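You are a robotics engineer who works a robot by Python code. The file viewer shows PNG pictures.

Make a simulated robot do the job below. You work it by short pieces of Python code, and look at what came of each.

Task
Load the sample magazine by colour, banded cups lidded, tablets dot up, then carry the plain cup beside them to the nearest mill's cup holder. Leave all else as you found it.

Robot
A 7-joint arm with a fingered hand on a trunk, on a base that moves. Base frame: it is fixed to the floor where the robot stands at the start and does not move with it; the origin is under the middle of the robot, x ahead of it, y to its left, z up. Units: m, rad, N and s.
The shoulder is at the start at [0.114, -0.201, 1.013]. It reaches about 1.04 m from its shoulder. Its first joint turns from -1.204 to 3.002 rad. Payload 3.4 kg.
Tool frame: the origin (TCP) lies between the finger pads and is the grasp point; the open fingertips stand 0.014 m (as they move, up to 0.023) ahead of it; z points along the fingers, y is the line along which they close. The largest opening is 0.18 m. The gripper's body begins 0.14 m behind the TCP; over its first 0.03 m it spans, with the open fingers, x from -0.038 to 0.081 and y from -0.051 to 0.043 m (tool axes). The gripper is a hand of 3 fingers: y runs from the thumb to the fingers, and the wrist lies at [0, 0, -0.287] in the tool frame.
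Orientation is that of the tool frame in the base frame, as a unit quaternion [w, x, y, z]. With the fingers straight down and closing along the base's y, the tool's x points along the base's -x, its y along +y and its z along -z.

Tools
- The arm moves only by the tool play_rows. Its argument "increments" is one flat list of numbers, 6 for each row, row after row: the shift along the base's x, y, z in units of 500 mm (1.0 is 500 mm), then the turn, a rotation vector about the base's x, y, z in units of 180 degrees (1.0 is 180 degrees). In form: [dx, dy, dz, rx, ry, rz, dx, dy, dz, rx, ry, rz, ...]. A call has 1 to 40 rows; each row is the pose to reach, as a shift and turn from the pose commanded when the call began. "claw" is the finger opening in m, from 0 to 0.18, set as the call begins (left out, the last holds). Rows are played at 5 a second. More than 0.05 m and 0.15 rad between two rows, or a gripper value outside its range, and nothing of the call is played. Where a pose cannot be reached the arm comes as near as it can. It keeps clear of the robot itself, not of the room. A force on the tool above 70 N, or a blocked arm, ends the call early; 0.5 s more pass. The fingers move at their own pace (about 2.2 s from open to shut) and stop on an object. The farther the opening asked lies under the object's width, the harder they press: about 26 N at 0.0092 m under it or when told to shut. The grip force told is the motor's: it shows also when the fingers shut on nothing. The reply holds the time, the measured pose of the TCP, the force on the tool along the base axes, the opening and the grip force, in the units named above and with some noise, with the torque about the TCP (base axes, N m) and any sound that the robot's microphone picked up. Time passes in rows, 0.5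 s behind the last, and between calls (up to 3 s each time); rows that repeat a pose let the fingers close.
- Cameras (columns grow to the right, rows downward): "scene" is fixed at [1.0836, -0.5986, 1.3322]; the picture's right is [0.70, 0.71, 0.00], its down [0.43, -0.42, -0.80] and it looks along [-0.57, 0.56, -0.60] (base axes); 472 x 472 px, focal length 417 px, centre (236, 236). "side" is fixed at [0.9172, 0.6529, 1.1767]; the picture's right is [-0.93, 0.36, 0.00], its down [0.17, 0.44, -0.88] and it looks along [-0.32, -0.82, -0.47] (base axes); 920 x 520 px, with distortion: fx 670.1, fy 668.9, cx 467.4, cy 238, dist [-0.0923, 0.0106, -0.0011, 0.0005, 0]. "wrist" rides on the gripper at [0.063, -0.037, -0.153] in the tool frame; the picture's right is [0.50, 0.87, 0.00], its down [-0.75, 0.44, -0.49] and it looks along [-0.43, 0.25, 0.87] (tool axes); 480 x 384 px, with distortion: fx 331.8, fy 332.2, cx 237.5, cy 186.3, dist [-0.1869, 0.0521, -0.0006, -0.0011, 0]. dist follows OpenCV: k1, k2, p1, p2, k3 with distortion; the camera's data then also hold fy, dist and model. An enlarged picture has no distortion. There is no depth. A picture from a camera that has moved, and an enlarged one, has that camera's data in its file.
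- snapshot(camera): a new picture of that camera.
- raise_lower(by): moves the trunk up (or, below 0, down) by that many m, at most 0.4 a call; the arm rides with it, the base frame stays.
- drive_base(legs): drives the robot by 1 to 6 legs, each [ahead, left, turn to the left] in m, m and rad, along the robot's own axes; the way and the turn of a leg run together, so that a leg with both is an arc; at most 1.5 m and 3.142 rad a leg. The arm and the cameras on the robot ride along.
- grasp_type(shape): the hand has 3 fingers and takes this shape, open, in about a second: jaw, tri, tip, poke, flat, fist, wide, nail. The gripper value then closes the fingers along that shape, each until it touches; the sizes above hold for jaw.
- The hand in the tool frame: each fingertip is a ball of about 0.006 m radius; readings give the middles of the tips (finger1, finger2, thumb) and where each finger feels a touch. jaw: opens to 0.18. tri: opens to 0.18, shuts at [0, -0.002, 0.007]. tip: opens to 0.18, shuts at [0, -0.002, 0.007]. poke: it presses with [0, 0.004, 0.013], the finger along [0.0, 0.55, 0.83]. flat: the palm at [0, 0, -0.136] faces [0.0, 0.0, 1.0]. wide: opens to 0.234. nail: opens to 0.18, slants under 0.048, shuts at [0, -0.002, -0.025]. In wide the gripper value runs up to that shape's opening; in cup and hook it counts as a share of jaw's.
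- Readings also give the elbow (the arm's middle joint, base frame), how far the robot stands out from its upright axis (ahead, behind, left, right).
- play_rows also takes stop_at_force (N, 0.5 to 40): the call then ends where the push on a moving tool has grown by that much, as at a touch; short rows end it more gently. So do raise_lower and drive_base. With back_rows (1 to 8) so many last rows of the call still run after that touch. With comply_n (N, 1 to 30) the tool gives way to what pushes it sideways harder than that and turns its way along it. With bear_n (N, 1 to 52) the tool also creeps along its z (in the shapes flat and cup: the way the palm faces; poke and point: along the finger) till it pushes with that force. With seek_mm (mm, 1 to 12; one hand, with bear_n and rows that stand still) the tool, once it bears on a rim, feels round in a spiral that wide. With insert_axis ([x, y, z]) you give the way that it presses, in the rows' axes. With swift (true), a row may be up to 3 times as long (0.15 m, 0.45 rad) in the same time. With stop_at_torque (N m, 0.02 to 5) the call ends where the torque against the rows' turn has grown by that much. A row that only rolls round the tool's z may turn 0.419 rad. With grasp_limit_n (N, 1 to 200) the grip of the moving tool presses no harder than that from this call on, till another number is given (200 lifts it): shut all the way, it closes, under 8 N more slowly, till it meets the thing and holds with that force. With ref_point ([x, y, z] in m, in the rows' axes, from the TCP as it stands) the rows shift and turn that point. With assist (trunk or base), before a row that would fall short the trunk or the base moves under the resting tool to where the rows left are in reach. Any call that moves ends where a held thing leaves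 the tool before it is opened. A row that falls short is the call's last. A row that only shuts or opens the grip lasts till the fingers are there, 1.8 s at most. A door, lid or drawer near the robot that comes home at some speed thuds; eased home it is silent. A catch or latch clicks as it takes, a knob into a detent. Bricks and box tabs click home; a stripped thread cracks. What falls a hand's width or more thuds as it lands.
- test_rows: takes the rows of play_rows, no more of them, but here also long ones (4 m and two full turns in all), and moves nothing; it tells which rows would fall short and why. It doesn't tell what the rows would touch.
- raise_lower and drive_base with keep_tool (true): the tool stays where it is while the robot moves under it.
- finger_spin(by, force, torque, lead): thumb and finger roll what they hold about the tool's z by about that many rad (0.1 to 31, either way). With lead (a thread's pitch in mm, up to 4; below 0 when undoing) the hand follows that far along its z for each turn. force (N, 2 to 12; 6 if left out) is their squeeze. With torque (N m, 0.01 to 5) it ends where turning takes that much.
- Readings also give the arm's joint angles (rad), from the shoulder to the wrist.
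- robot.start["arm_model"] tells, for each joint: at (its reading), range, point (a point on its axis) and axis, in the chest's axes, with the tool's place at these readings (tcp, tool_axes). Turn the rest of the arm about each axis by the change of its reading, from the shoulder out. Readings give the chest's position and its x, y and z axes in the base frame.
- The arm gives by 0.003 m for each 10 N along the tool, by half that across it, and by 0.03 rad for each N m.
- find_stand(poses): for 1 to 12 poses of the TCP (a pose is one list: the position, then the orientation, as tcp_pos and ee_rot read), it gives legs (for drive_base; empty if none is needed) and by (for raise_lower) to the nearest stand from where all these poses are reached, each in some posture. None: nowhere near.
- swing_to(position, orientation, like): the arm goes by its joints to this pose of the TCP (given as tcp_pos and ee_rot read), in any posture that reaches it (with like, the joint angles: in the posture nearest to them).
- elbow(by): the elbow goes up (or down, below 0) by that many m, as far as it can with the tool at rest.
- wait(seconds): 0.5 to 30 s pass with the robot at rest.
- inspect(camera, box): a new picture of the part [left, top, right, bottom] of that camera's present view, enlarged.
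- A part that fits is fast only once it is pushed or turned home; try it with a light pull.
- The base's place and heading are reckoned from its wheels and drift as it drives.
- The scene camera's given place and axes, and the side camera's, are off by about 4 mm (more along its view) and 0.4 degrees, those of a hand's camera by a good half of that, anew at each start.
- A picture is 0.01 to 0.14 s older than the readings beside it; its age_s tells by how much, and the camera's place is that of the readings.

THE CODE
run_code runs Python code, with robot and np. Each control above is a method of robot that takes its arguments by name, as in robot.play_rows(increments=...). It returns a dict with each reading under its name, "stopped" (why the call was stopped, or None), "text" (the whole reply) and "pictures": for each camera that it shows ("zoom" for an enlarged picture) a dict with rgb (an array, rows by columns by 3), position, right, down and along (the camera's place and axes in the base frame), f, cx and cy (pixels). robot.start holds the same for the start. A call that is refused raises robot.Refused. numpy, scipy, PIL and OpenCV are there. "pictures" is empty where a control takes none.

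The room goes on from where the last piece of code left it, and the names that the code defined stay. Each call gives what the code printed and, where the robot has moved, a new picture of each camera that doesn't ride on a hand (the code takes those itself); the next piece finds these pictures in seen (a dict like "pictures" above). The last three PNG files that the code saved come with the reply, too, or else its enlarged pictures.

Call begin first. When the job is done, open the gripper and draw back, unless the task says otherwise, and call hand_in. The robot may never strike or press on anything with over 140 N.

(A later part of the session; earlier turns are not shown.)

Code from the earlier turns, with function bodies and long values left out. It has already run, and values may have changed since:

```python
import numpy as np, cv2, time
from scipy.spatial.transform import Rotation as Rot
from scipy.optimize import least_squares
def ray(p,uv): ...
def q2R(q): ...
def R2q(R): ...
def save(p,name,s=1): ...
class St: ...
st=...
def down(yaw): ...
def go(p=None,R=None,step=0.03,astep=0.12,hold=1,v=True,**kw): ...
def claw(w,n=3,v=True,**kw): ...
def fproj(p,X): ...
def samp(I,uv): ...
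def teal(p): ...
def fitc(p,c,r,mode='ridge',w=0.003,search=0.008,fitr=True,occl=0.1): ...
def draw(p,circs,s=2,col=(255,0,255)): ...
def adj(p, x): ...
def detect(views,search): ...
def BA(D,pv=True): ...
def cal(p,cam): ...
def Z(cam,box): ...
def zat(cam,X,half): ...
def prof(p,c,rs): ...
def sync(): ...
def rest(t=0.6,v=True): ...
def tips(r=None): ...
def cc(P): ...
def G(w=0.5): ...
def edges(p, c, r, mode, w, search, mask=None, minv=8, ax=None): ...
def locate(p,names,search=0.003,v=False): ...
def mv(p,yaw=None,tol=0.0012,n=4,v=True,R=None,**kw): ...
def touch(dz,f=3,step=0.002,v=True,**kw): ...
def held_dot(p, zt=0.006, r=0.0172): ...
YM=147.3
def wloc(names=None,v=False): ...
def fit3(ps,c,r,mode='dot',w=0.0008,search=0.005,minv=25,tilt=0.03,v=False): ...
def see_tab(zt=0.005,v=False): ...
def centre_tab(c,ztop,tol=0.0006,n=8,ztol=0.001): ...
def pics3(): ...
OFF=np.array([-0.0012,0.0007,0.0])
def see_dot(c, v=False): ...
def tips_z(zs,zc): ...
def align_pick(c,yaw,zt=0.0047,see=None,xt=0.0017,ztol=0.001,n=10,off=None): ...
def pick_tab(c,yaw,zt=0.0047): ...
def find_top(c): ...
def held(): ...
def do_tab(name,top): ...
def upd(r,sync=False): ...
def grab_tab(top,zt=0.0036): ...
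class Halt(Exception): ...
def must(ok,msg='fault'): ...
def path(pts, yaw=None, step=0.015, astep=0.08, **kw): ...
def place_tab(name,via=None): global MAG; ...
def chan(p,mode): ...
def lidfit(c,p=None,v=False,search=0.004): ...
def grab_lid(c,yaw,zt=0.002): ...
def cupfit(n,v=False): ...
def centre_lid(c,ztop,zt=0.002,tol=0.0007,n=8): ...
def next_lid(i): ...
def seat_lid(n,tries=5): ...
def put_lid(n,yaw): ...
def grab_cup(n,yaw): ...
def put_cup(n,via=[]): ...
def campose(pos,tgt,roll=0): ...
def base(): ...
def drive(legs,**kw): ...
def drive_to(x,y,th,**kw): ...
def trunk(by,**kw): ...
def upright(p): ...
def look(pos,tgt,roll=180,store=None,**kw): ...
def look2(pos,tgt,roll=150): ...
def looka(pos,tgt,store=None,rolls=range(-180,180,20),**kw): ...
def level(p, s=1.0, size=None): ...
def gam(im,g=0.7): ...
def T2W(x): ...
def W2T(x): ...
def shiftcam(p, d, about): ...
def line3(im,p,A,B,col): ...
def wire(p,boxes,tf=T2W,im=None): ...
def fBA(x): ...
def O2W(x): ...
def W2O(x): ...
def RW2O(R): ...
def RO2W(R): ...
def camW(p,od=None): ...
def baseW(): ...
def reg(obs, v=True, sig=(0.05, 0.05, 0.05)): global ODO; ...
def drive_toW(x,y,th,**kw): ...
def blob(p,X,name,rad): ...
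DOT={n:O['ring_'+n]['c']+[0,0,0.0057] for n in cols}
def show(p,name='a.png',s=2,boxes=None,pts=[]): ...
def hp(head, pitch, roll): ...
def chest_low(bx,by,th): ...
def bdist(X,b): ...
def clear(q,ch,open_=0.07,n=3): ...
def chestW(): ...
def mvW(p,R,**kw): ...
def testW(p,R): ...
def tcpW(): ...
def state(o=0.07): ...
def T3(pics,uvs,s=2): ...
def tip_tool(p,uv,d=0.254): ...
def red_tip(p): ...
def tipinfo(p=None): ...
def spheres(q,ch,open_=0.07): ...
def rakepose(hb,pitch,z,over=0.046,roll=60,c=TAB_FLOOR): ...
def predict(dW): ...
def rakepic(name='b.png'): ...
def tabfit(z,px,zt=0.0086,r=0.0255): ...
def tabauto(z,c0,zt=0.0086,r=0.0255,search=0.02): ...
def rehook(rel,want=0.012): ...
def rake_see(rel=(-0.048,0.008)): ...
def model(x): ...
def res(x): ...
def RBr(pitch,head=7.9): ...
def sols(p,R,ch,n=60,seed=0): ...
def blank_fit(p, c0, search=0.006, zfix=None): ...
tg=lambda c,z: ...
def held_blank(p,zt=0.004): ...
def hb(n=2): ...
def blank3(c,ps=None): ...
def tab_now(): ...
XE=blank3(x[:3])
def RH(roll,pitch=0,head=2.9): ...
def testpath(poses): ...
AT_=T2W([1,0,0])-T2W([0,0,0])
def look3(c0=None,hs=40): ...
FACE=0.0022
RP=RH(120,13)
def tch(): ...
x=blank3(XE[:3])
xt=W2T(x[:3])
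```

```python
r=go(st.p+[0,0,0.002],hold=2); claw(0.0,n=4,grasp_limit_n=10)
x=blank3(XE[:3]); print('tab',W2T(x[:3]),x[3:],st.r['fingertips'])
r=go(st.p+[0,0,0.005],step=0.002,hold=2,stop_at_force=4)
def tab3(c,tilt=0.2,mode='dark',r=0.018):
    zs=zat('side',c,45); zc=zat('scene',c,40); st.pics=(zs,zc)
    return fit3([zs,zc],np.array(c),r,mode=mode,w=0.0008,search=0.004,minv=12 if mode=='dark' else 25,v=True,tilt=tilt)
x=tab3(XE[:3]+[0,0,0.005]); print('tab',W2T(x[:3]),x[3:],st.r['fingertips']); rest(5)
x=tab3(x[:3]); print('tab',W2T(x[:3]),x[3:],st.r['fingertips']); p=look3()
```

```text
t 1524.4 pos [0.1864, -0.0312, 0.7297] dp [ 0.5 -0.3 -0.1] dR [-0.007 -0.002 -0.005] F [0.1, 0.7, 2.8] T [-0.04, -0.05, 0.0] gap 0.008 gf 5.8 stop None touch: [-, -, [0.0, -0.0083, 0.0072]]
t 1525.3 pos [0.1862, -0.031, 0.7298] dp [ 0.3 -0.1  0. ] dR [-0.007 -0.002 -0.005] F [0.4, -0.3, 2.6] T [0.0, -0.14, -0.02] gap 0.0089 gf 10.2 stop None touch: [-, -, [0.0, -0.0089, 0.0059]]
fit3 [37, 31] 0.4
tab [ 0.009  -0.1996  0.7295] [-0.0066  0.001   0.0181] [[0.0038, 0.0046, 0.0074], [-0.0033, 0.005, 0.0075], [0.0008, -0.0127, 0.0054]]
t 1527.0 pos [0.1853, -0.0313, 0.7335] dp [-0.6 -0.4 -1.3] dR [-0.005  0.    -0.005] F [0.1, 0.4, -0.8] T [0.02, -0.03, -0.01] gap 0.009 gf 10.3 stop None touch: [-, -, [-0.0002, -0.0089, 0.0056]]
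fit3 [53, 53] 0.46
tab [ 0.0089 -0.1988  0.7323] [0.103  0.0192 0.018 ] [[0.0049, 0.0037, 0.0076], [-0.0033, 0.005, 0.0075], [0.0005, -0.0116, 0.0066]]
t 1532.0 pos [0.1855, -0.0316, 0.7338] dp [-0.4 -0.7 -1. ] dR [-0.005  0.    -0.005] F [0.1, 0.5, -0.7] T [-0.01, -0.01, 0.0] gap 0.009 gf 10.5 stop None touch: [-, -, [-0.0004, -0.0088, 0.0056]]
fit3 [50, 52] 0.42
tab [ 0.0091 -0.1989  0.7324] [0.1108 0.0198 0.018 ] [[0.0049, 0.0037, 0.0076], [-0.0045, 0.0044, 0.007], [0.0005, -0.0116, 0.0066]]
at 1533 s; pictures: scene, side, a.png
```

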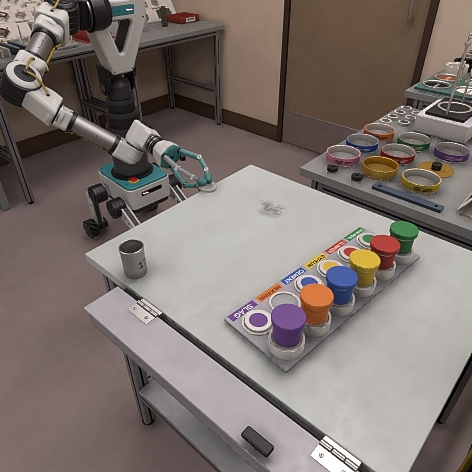

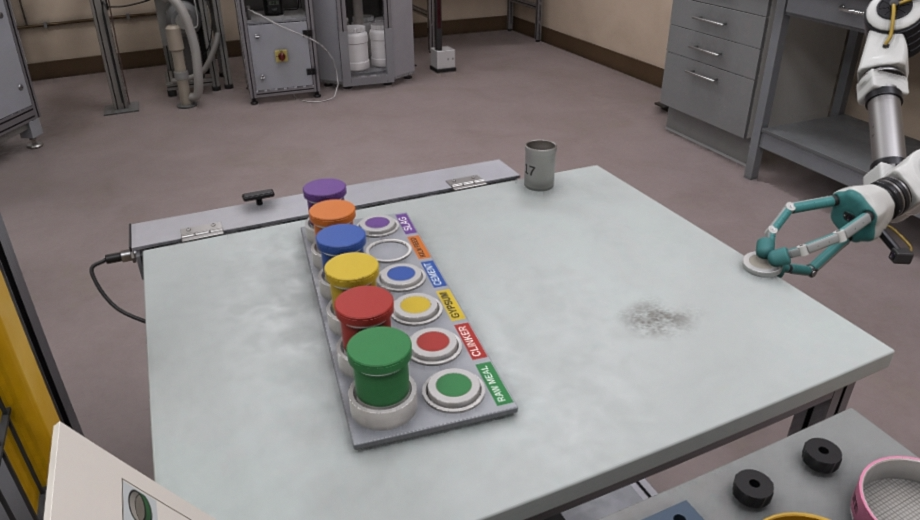

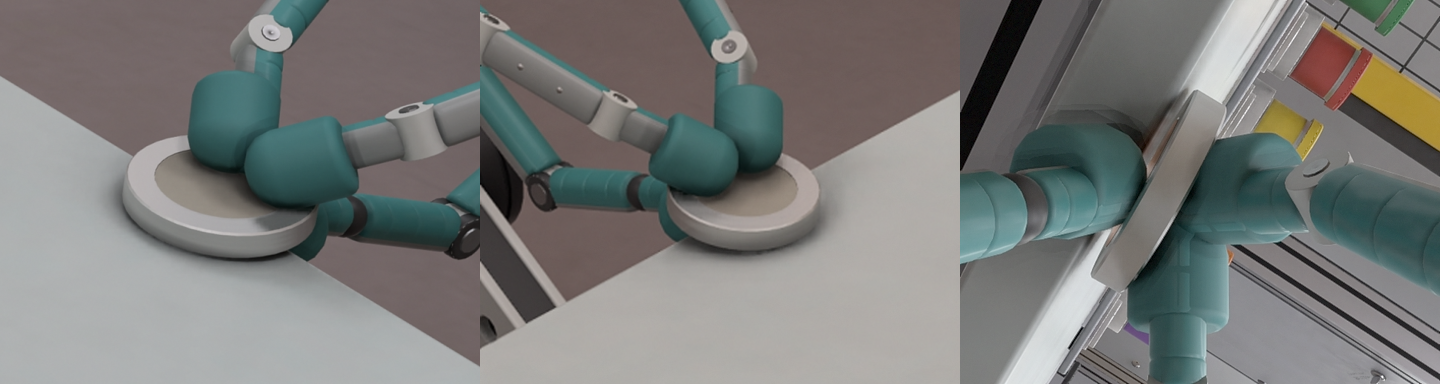

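```python
r=go(st.p+[0,0,0.007],step=0.002,hold=2,stop_at_force=4)
def tab3b(x0,mode='dark',r=0.018):
    zs=zat('side',x0[:3],45); zc=zat('scene',x0[:3],40); st.pics=(zs,zc); x=np.array(x0,float); x[5]=r
    for it in range(4):
        n=np.array([x[3],x[4],1.0]); n/=np.linalg.norm(n); ax=Rot.align_vectors([n],[[0,0,1]])[0]
        E=[(p,edges(p,x[:3],x[5],mode,0.0008,0.004 if it<2 else 0.0015,minv=12 if mode=='dark' else 25,ax=ax)) for p in (zs,zc)]; E=[(p,ray(p,e)) for p,e in E if len(e)>12]
        def f(x):
            n=np.array([x[3],x[4],1.0]); n/=np.linalg.norm(n); out=[]
            for p,Rr in E:
                P=p['position']; X=P+Rr*(((x[:3]-P)@n)/(Rr@n))[:,None]; out.append((np.linalg.norm(X-x[:3],axis=1)-x[5])/0.0002)
            return np.r_[np.concatenate(out),(x[5]-r)/0.00005,(x[:5]-x0[:5])/[0.005,0.005,0.005,0.2,0.2]]
        s=least_squares(f,x,loss='cauchy',x_scale=[1e-3]*3+[1e-2]*2+[1e-4]); x=s.x
    n=np.array([x[3],x[4],1.0]); n/=np.linalg.norm(n); R=RO2W(q2R(st.r['ee_rot']))
    print('tab T',W2T(x[:3]),'slope',x[3:5].round(3),'low edge',round(x[2]-0.0255*np.hypot(n[0],n[1])-0.0086*n[2]-0.721,4),'in tool',R.inv().apply(x[:3]-tcpW()),R.inv().apply(n).round(2),[len(e) for p,e in E],np.median(abs(s.fun)).round(2)); return x
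x=tab3b(x+[0,0,0.005,0.08,0,0]); rest(5); x=tab3b(x); p=look3(); print(st.r['fingertips'])
```

```text
t 1534.3 pos [0.1855, -0.0303, 0.7411] dp [-0.4  0.6 -0.7] dR [-0.004  0.002 -0.005] F [0.4, -0.2, -0.8] T [0.02, 0.06, -0.04] gap 0.0093 gf 9.5 stop None touch: [-, -, [0.0001, -0.0087, 0.0059]]
tab T [ 0.0087 -0.1988  0.7389] slope [0.156 0.026] low edge 0.0054 in tool [0.0008 0.0021 0.0187] [ 0.01  1.   -0.07] [53, 53] 0.3
t 1539.3 pos [0.1855, -0.0302, 0.7409] dp [-0.4  0.7 -0.9] dR [-0.004  0.002 -0.005] F [0.2, 0.0, -1.4] T [0.01, 0.04, 0.01] gap 0.0093 gf 10.0 stop None touch: [-, -, [0.0003, -0.0088, 0.0061]]
tab T [ 0.0085 -0.1987  0.7387] slope [0.154 0.025] low edge 0.0052 in tool [0.0008 0.002  0.0186] [ 0.01  1.   -0.07] [52, 53] 0.3
[[0.0049, 0.0037, 0.0076], [-0.0045, 0.0044, 0.007], [0.0005, -0.0116, 0.0066]]
at 1540 s; pictures: scene, side, a.png
```

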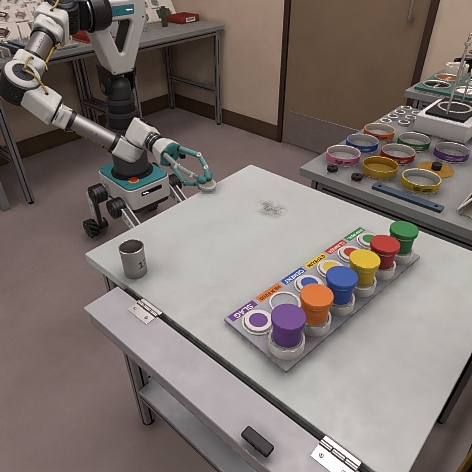

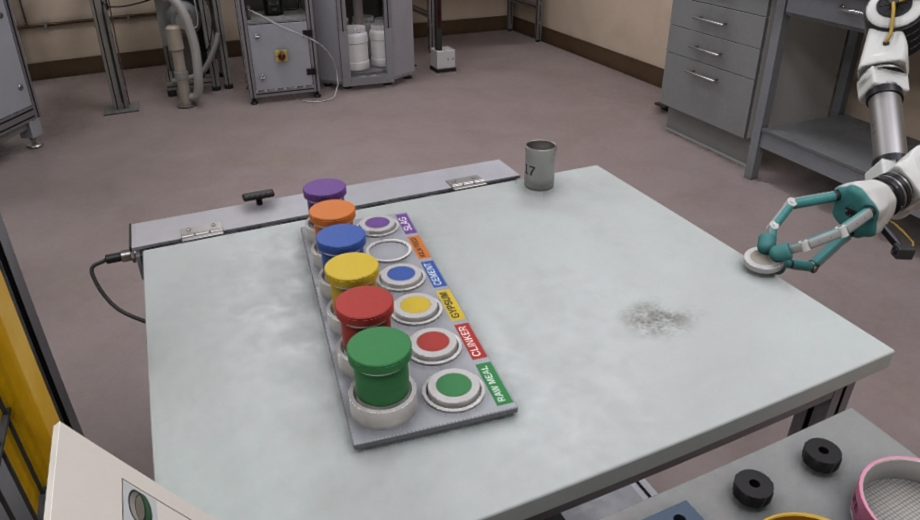

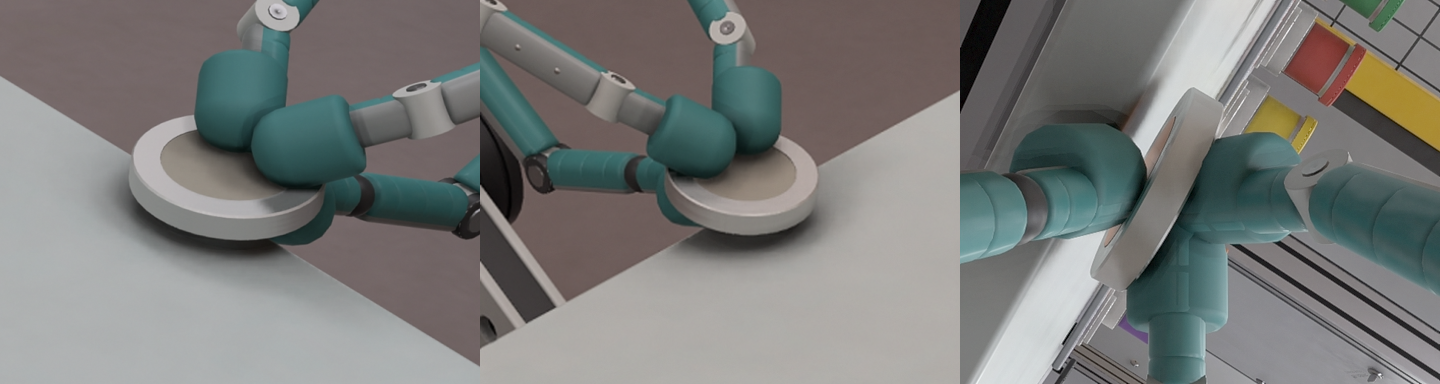

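```python
r=go(W2O(T2W([-0.009,-0.2,0.775])),step=0.005,v=False)
PR=T2W([0.088,-0.2,0.782]); r=go(W2O(PR),RW2O(RH(120,16)),step=0.008,v=False); state(0.012)
r=go(W2O(PR),RW2O(RH(210,16)),astep=0.06); state(0.012); p=look3(tcpW()+[0.015,0,-0.005],45); print(st.r['fingertips'])
```

```text
tcpW [0.3571 0.0835 0.7816] q [ 1.48  0.75 -1.92  1.46 -0.39 -0.73  2.09] clear [(0.028, 'm_top', 'finger'), (0.054, 'm_apron', 'finger'), (0.136, 'm_legFL', 'cam')]
t 1552.7 pos [0.2839, -0.043, 0.7843] dp [ 1.1 -0.1  2.3] dR [-0.002  0.001 -0.004] F [0.0, 0.1, 0.2] T [-0.01, 0.01, 0.0] gap 0.0091 gf 10.5 stop None touch: [-, -, [0.0001, -0.009, 0.0066]]
tcpW [0.3577 0.0838 0.7843] q [ 1.65  0.71 -2.18  1.46 -0.38 -0.75  0.71] clear [(0.032, 'm_top', 'finger'), (0.058, 'm_apron', 'finger'), (0.131, 'm_legFL', 'finger')]
[[0.0049, 0.0037, 0.0076], [-0.0029, 0.004, 0.0066], [0.0005, -0.0116, 0.0066]]
at 1553 s; pictures: scene, side, a.png
```

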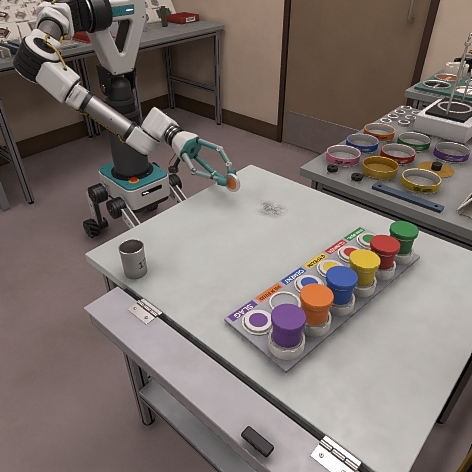

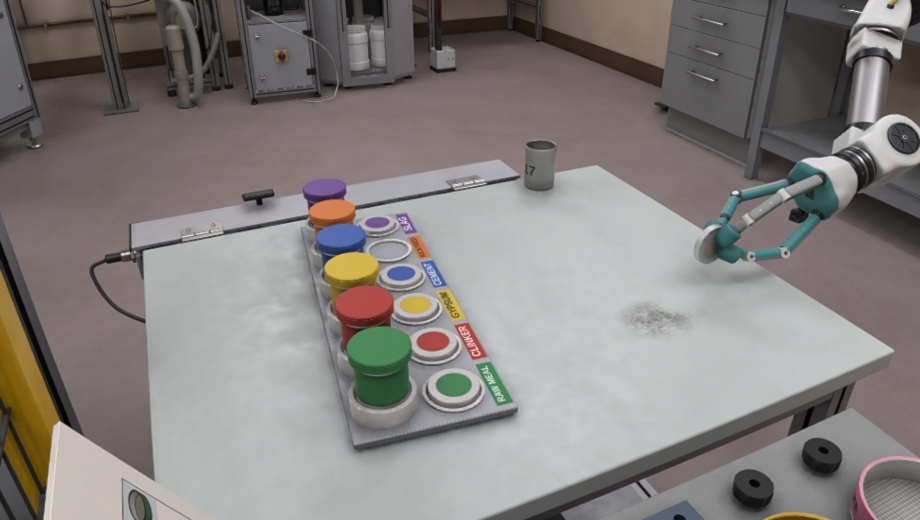

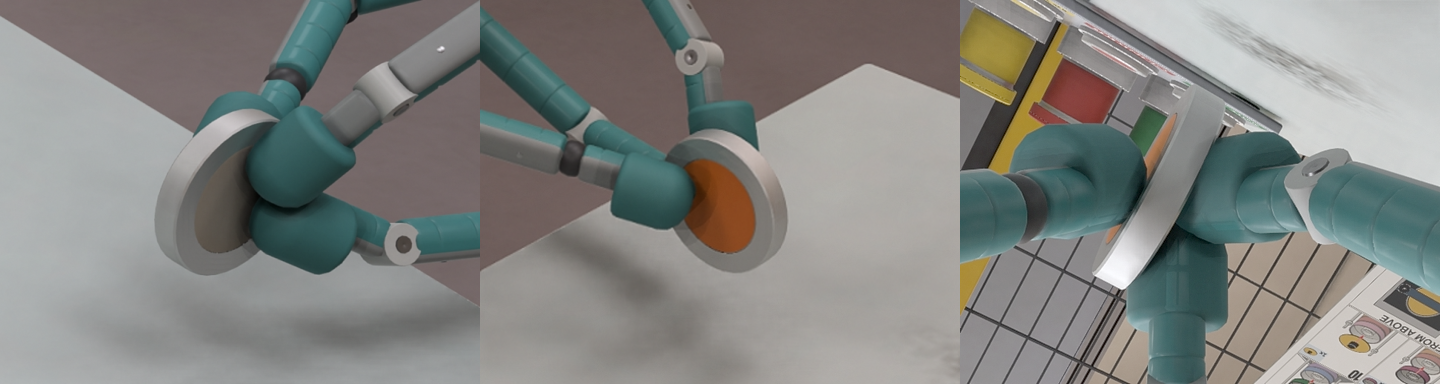

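```python
r=go(W2O(PR),RW2O(RH(300,18)),astep=0.06); state(0.012)
r=go(W2O(T2W([0.11,-0.2,0.755])),RW2O(RH(300,23)),step=0.006,astep=0.04,stop_at_force=4); state(0.012)
r=touch(-0.02,f=2.0,step=0.0015)
R_=RO2W(q2R(st.r['ee_rot'])); c0=tcpW()+R_.apply([0.001,-0.0065,0.019]); x=tab3b(np.r_[c0,0.48,0,0.0175],'dot',0.0175)
p=look3(tcpW()+[0.01,0,-0.005],45); print(st.r['fingertips'],tch())
```

```text
t 1559.4 pos [0.2835, -0.0426, 0.7841] dp [0.7 0.3 2.1] dR [ 0.003 -0.002  0.007] F [0.4, 0.2, -1.2] T [-0.03, 0.02, 0.02] gap 0.0091 gf 10.1 stop None touch: [-, -, [-0.0002, -0.009, 0.0053]]
tcpW [0.3573 0.0841 0.7841] q [ 1.65  0.72 -2.15  1.47 -0.34 -0.71 -0.92] clear [(0.042, 'm_top', 'finger'), (0.068, 'm_apron', 'finger'), (0.128, 'm_legFL', 'finger')]
t 1561.5 pos [0.3047, -0.0465, 0.7544] dp [ 0.1 -0.9 -0.6] dR [ 0.001 -0.     0.007] F [0.5, 0.3, -1.4] T [0.01, 0.0, 0.0] gap 0.0091 gf 9.8 stop None touch: [-, -, [0.0003, -0.009, 0.0061]]
tcpW [0.3788 0.0839 0.7544] q [ 1.65  0.66 -2.18  1.36 -0.22 -0.61 -0.96] clear [(0.013, 'm_top', 'finger'), (0.039, 'm_apron', 'finger'), (0.115, 'm_legFL', 'finger')]
t 1564.9 pos [0.3052, -0.0461, 0.7358] dp [ 0.6 -0.5  0.8] dR [-0.    -0.001  0.006] F [0.4, 0.0, 0.5] T [-0.03, -0.03, 0.0] gap 0.0095 gf 9.7 stop None touch: [-, -, [-0.0002, -0.0081, 0.006]]
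tab T [ 0.1311 -0.1979  0.7379] slope [0.379 0.058] low edge -0.0002 in tool [-0.0024 -0.0099  0.018 ] [-0.03 -1.   -0.04] [76, 71] 0.26
[[0.0049, 0.0037, 0.0076], [-0.0029, 0.004, 0.0066], [0.0005, -0.0116, 0.0066]] [None, array([ 0.0856, -0.1732,  0.7204]), array([ 0.1185, -0.201 ,  0.7404])]
at 1565 s; pictures: scene, side, a.png
```

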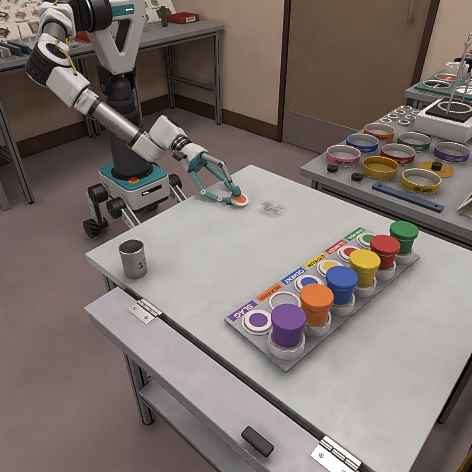

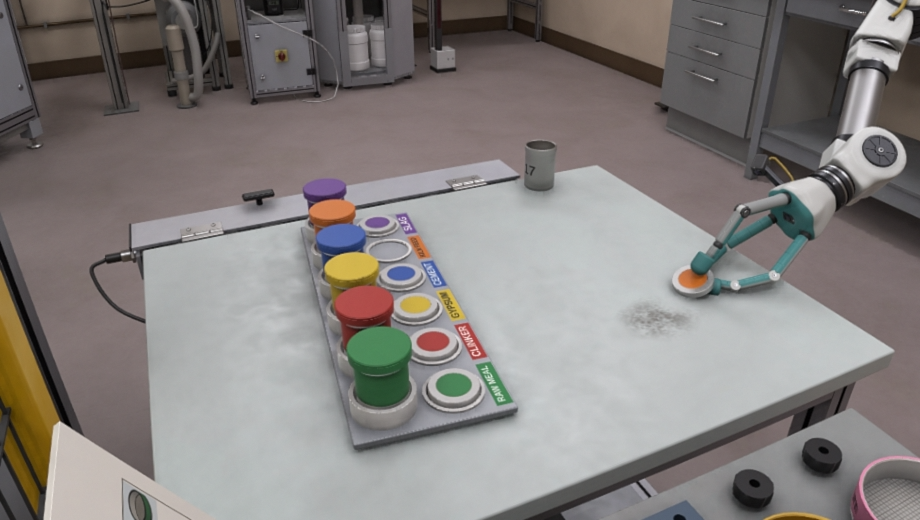

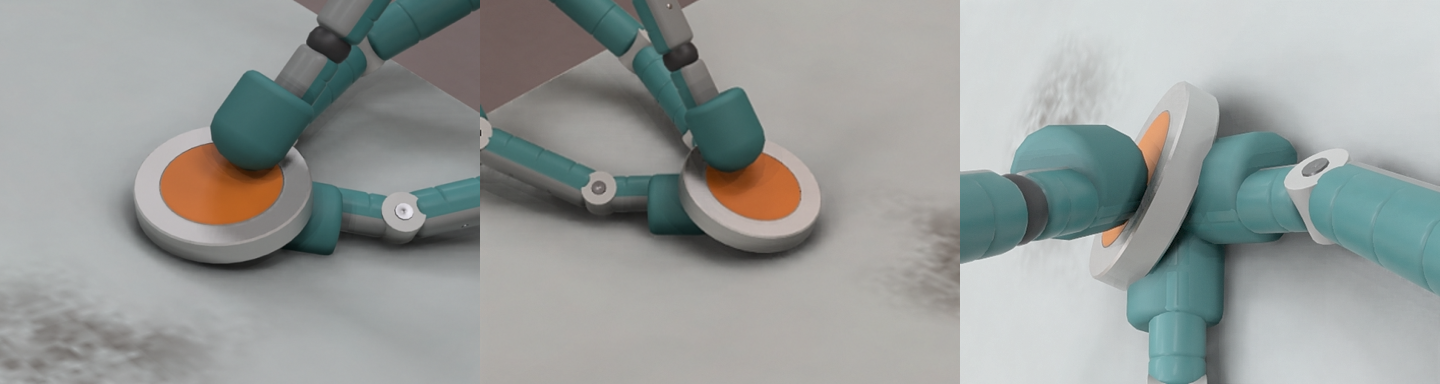

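```python
p0=st.p.copy(); back=W2O(-AT_)-W2O([0,0,0])
for w,dz,dx in [(0.018,0.004,0.0),(0.030,0.008,0.002),(0.044,0.012,0.005),(0.058,0.016,0.009)]:
    go(p0+[0,0,dz]+back*dx,step=0.002,v=False,hold=0); claw(w,n=3)
p=look3(tcpW()+[0.02,0,-0.02],45)
```

```text
t 1567.5 pos [0.3054, -0.0469, 0.7394] dp [ 0.8 -1.3  0.4] dR [ 0.001 -0.     0.007] F [-0.1, 0.7, -1.7] T [-0.02, 0.01, -0.03] gap 0.0128 gf 0.1 stop None touch: [[0.008, 0.0011, 0.0078], [-0.0064, 0.0026, 0.0068], [0.0009, -0.0071, 0.0058]]
t 1570.8 pos [0.3045, -0.0469, 0.7428] dp [ 1.9 -1.6 -0.2] dR [ 0.001 -0.     0.007] F [-0.2, 0.1, -0.4] T [-0.04, 0.04, 0.04] gap 0.0303 gf 0.0 stop None touch: [-, [-0.0174, 0.0058, 0.0059], -]
t 1573.6 pos [0.2999, -0.0467, 0.7467] dp [ 0.3 -1.7 -0.3] dR [ 0.001 -0.     0.007] F [-0.1, -0.3, 0.9] T [-0.01, -0.02, 0.03] gap 0.0441 gf 0.0 stop None
t 1575.9 pos [0.2959, -0.0457, 0.7511] dp [ 0.2 -1.2  0.1] dR [ 0.001 -0.     0.007] F [-0.3, 0.4, -0.3] T [0.0, 0.02, 0.0] gap 0.0582 gf 0.0 stop None
at 1576 s; pictures: scene, side, a.png
```

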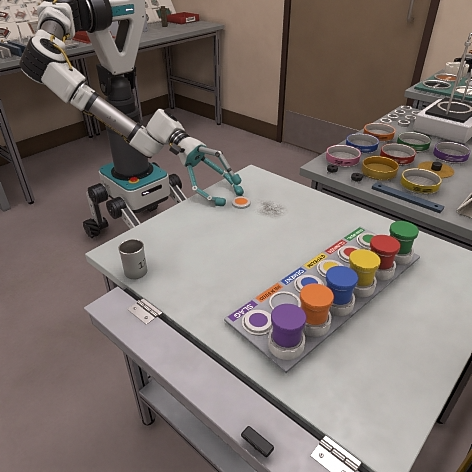

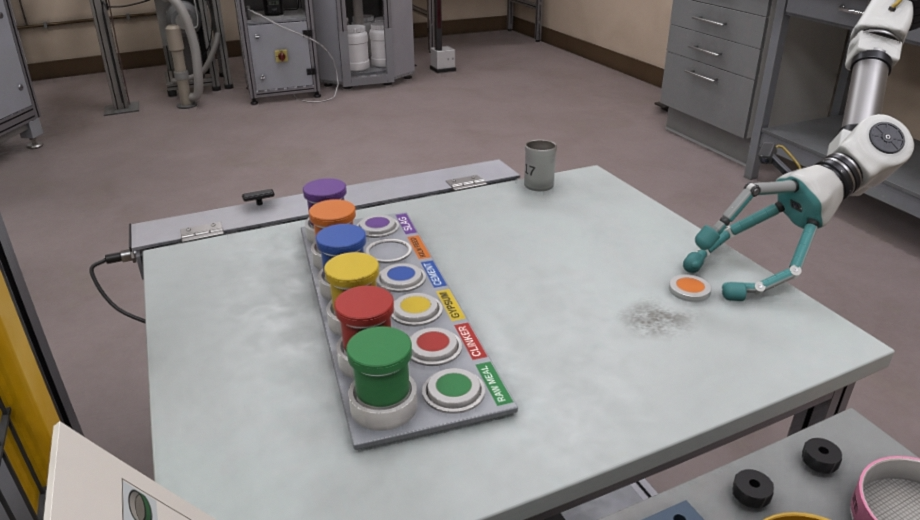

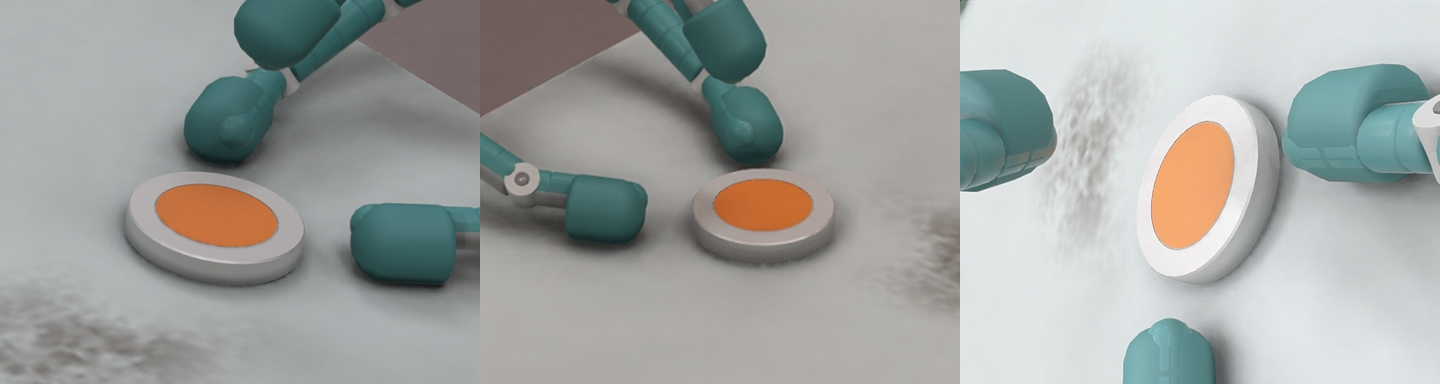

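```python
r=go(st.p+back*0.02+[0,0,0.03],step=0.008,v=False,stop_at_force=4)
r=go(W2O([0.22,0.07,0.86]),step=0.02,v=False); state(0.06)
XO=fit3([zat('side',c0,45),zat('scene',c0,40)],np.array([0.402,0.086,0.7296]),0.0175,v=True,search=0.008); print(XO)
for yw in (150,100): print(yw,testW([0.12,0.06,0.86],down(yw)))
```

```text
tcpW [0.2215 0.0697 0.8616] q [ 1.8   1.04 -2.14  2.08 -0.1  -0.93 -1.27] clear [(0.123, 'm_top', 'finger'), (0.154, 'm_apron', 'finger'), (0.187, 'm_legFL', 'finger')]
fit3 [96, 96] 0.42
[ 0.4029  0.0897  0.7296 -0.0001  0.0016  0.0175]
150 would fall short: row 1 (row 1: joint 7 at its end (1 is at the shoulder); short by 0.024 m and 0.349 rad; another posture of the arm reaches the last pose; with assist the robot looks for a place from which the rows are in reach)
100 every row is in reach
at 1581 s; pictures: scene, side, 1847_zoom.png, 1848_zoom.png
```

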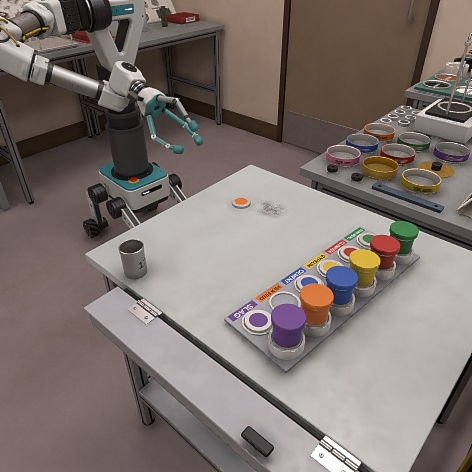

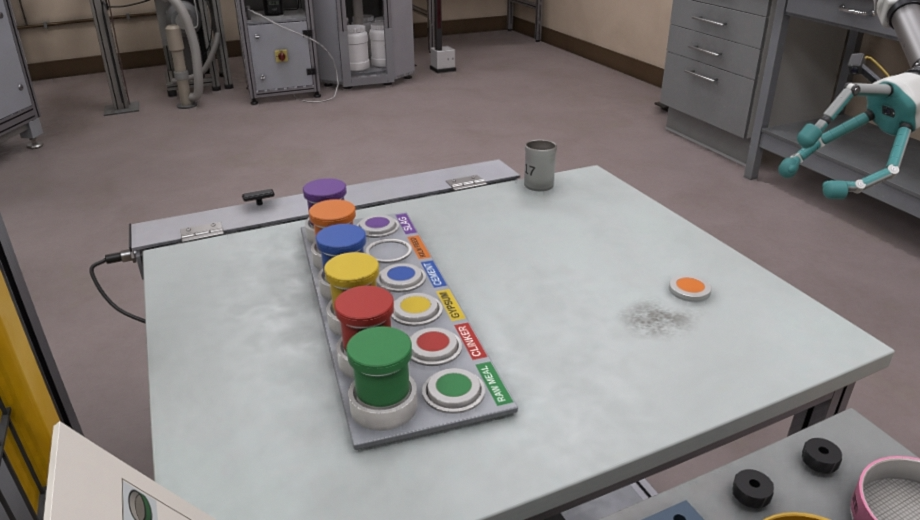

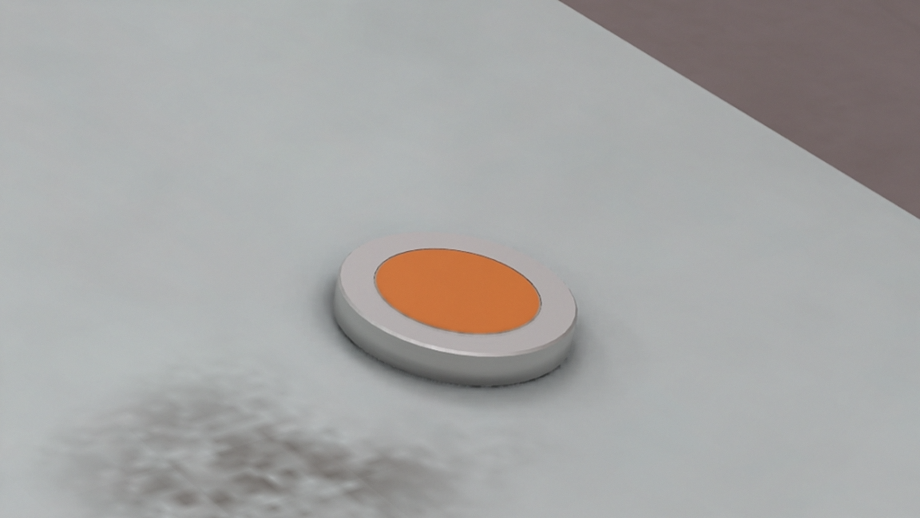

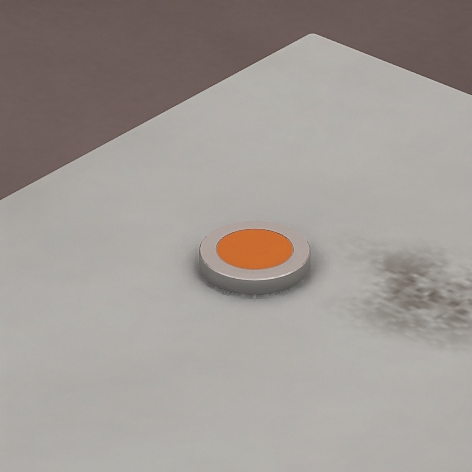

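```python
r=go(W2O([0.14,0.07,0.90]),step=0.02,v=False,claw=0.066)
r=robot.swing_to(position=[float(a) for a in W2O([0.05,0.07,0.89])],orientation=R2q(RW2O(down(150))),like=[1.7,0.85,-1.3,1.6,-1.6,1.82,-0.35]); upd(r,True); st.Rg=st.R; state(0.066)
q=np.array(st.r['joint angles'])
if q[5]>0 and abs(q[6])<1.5:
    b=baseW(); drive_toW(b[0],0.08,0.05); b=baseW(); drive_toW(-0.08,0.08,0.05); print(baseW()); state(0.066)
    p=G(); PW=p; im=gam(p['rgb']).copy()
    for k,X in DOT.items(): print(k,np.round(X,4),fproj(camW(p),np.array(X))*2)
    save(im,'a.png',2)
```

```text
tcpW [0.0501 0.0703 0.8902] q [ 1.74  0.87 -1.3   1.62 -1.58  1.82 -0.32] clear [(0.246, 'm_top', 'finger'), (0.277, 'm_apron', 'finger'), (0.293, 'm_legFL', 'finger')]
base [-0.5884, 0.1118, -0.121] tcp [-0.0378, -0.1774, 0.8899] None []
base [-0.1568, 0.0314, -0.124] tcp [0.3958, -0.262, 0.89] None []
[-0.0892  0.0808  0.05  ]
tcpW [ 0.5059 -0.1125  0.89  ] q [ 1.74  0.87 -1.3   1.62 -1.58  1.82 -0.32] clear [(0.159, 'm_top', 'finger'), (0.185, 'm_apron', 'finger'), (0.392, 'm_legFL', 'finger')]
green [0.7479 0.1701 0.7407] [-1253.2473 -1637.2258]
red [0.7443 0.0961 0.7408] [-375.1079 -955.6092]
yellow [0.7408 0.0222 0.7409] [  52.1581 -661.1603]
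blue [ 0.7372 -0.0517  0.7409] [ 324.1924 -535.5862]
orange [ 0.7337 -0.1257  0.741 ] [ 550.7935 -473.7978]
purple [ 0.73   -0.1997  0.7408] [ 764.5923 -434.127 ]
at 1595 s; pictures: scene, side, a.png
```

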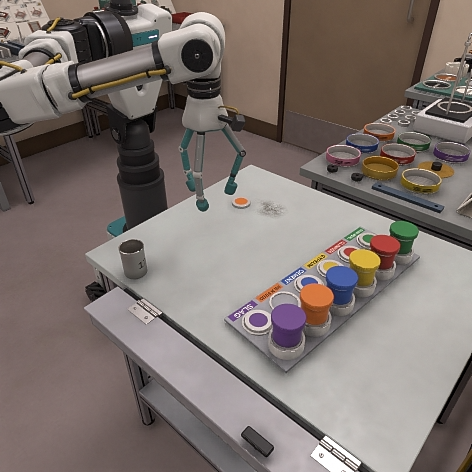

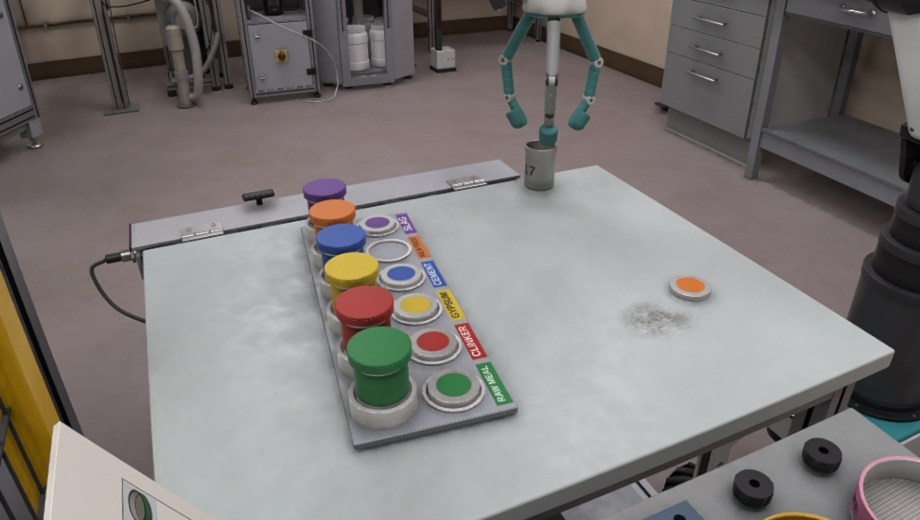

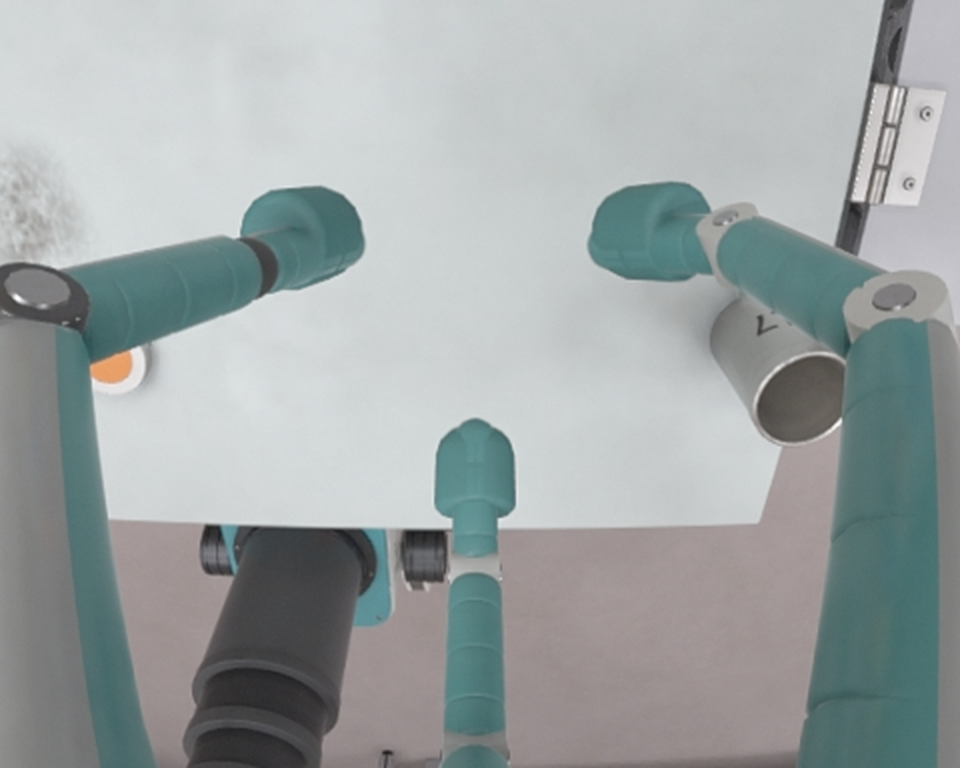

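```python
print(testW([0.7337,-0.1257,0.745],down(YM)))
mvW([0.70,-0.09,0.89],down(YM),n=1); state(0.066); p1=G(); obs=[]
for k in ('red','yellow','blue','purple'):
    X=np.array(DOT[k]); pw=camW(p1); u=fproj(pw,X)
    x=fit3([pw],X,0.0175,search=0.012,tilt=0.001)
    if x is not None and abs(x[5]-0.0175)<0.001: obs.append((p1,fproj(pw,x[:3]),X)); print(k,u,obs[-1][1])
save(gam(draw(camW(p1),[(DOT[k],0.0175) for k in DOT])),'a.png')
mvW([0.41,0.088,0.84],down(YM),n=1); state(0.066); p2=G(); pw=camW(p2)
u=blob(pw,XO[:3],'orange',60); print(u,fproj(pw,XO[:3])); save(gam(draw(pw,[(XO[:3],0.0175)])),'b.png')
```

```text
every row is in reach
t 1598.5 pos [0.5917, -0.2735, 0.8905] dp [ 0.8 -0.1  0.5] dR [ 0.001  0.002 -0.001] F [-1.1, -0.7, -0.5] T [0.0, 0.04, -0.02] gap 0.0659 gf 0.0 stop None
tcpW [ 0.7008 -0.0899  0.8905] q [ 1.82  0.4  -1.35  0.65 -1.73  1.75 -0.71] clear [(0.159, 'm_top', 'finger'), (0.185, 'm_apron', 'finger'), (0.42, 's_top', 'finger')]
red [35.8714 63.6209] [36.5001 68.1534]
yellow [109.4075  58.6755] [109.8639  62.6437]
blue [190.5169  55.9486] [190.0248  59.7372]
purple [356.4514  59.2504] [356.0254  61.5956]
t 1603.0 pos [0.3357, -0.0488, 0.8425] dp [-0.4 -0.9  2.5] dR [ 0.001  0.002 -0.001] F [-0.6, 0.4, -1.3] T [-0.01, 0.0, 0.02] gap 0.0659 gf 0.0 stop None
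tcpW [0.4098 0.087  0.8425] q [ 1.65  0.5  -1.33  1.8  -1.63  1.78  0.34] clear [(0.109, 'm_top', 'finger'), (0.135, 'm_apron', 'finger'), (0.189, 'm_legFL', 'finger')]
[236.9622 116.6856] [234.3226 111.8977]
at 1604 s; pictures: scene, side, a.png, b.png
```

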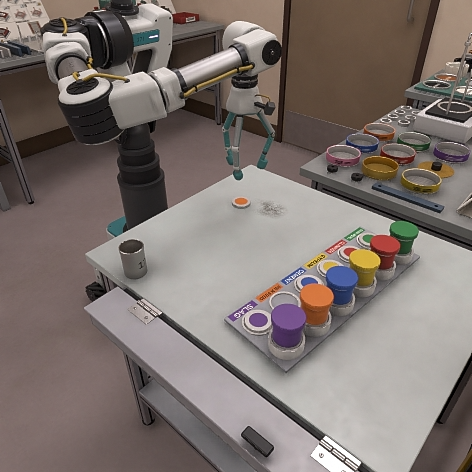

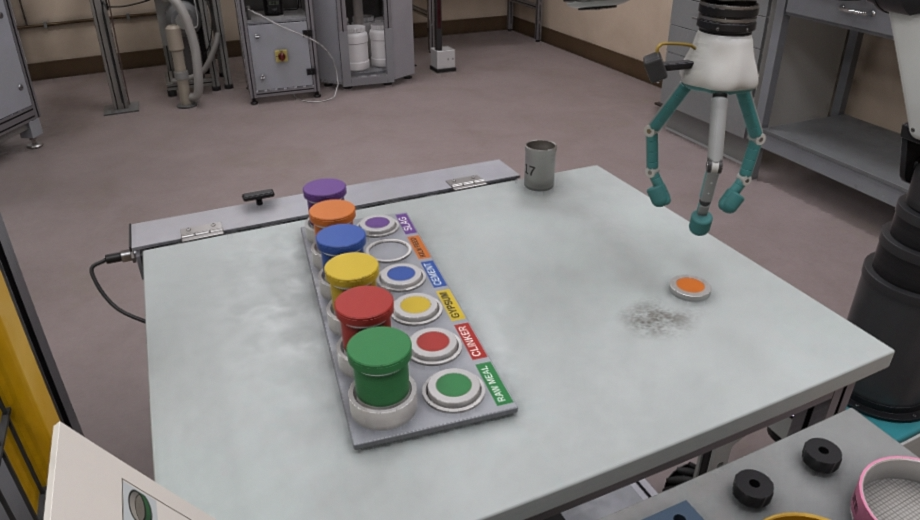

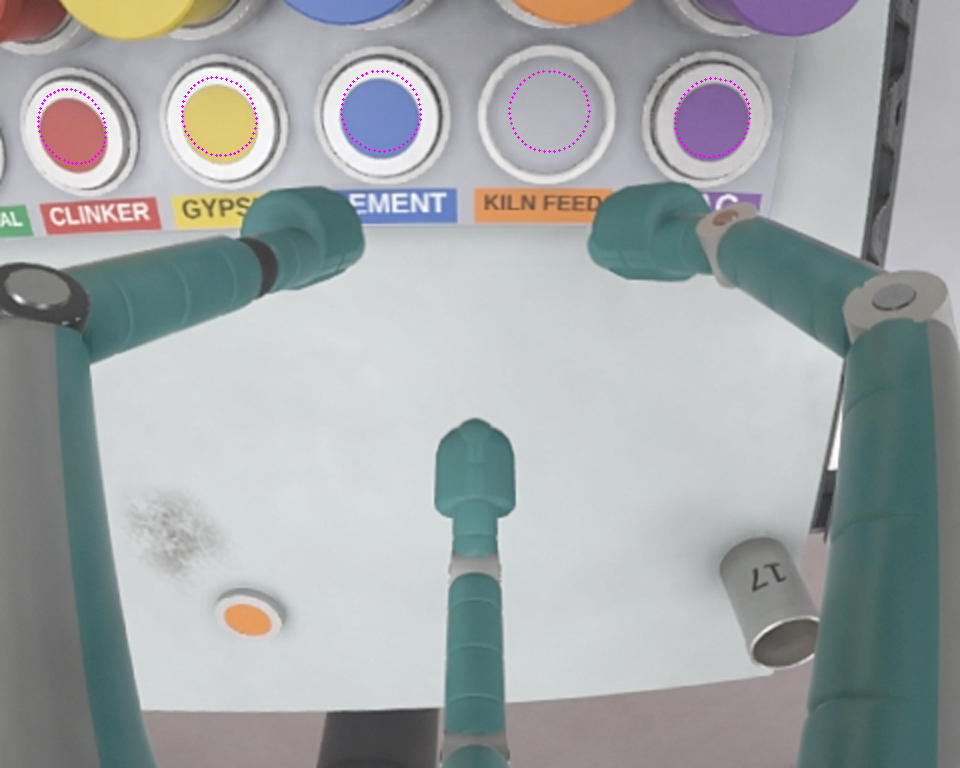

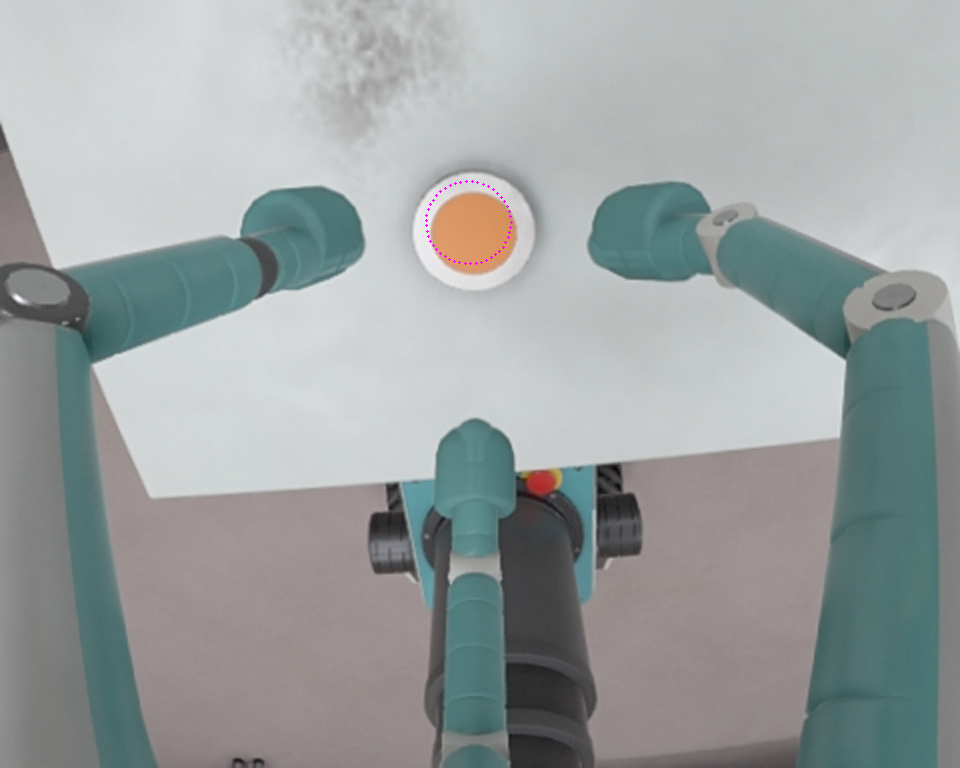

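```python
obs.append((p2,u,XO[:3])); reg(obs,sig=(0.02,0.02,0.02))
Rg=RW2O(down(YM)); c=W2O(XO[:3]); tg=lambda c,z: np.r_[(c-Rg.apply(OFF))[:2],z]
def dot_fit(p,c):
    x=fit3([p],np.array(c),0.0175,search=0.005,tilt=0.001); P=p['position']; v=x[:3]-P
    return P+v*(c[2]-P[2])/v[2],x
mv(tg(c,0.775),R=Rg,n=2,step=0.012,stop_at_force=5); p=G(); c1,x=dot_fit(p,c); print(c1-c,x[2])
mv(tg(c1,0.750),R=Rg,n=3,step=0.005,stop_at_force=4); p=G(); c1,x=dot_fit(p,c); print(c1-c,x[2],'err',(p['tp']-tg(c1,0))[:2]*1000)
r=touch(-0.02,f=2.5,step=0.0015); p=G(); c1,x=dot_fit(p,c); print(c1-c,x[2],'err',(p['tp']-tg(c1,0))[:2]*1000)
save(gam(draw(p,[(c1,0.0175)])),'a.png')
```

```text
base in world [-0.0796  0.0846  0.0449] change [ 0.0041  0.0053 -0.0071] res [ 0.1 -0.  -0.2  0.2  0.4 -0.1 -0.2  0.  -0.1 -0.1]
t 1607.3 pos [0.3261, -0.0455, 0.7736] dp [-0.2  1.  -1.4] dR [0.003 0.001 0.001] F [0.5, -0.5, -0.4] T [0.01, 0.0, 0.01] gap 0.0659 gf 0.0 stop None
[-0.0013  0.0007  0.    ] 0.7300790934536945
t 1610.5 pos [0.3254, -0.045, 0.7504] dp [0.5 0.8 0.4] dR [0.003 0.001 0.001] F [0.3, 0.7, 0.3] T [0.0, -0.01, 0.01] gap 0.0659 gf 0.1 stop None
[-0.0002 -0.0001  0.    ] 0.7296346687548588 err [-0.6363  1.5806]
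t 1614.4 pos [0.3253, -0.0455, 0.7354] dp [0.4 0.3 0. ] dR [ 0.002 -0.001  0.001] F [0.1, -0.2, 2.1] T [-0.09, -0.03, -0.02] gap 0.0658 gf 0.1 stop stopped in row 14: the force on the tool changed by as much as was asked; the commanded pose now lies on the row's line, as far along as the tool got touch: [[0.0342, 0.0202, 0.0149], -, -]
[-0.0013  0.0015  0.    ] 0.7295630734597827 err [-0.0159 -0.1165]
at 1615 s; pictures: scene, side, a.png
```

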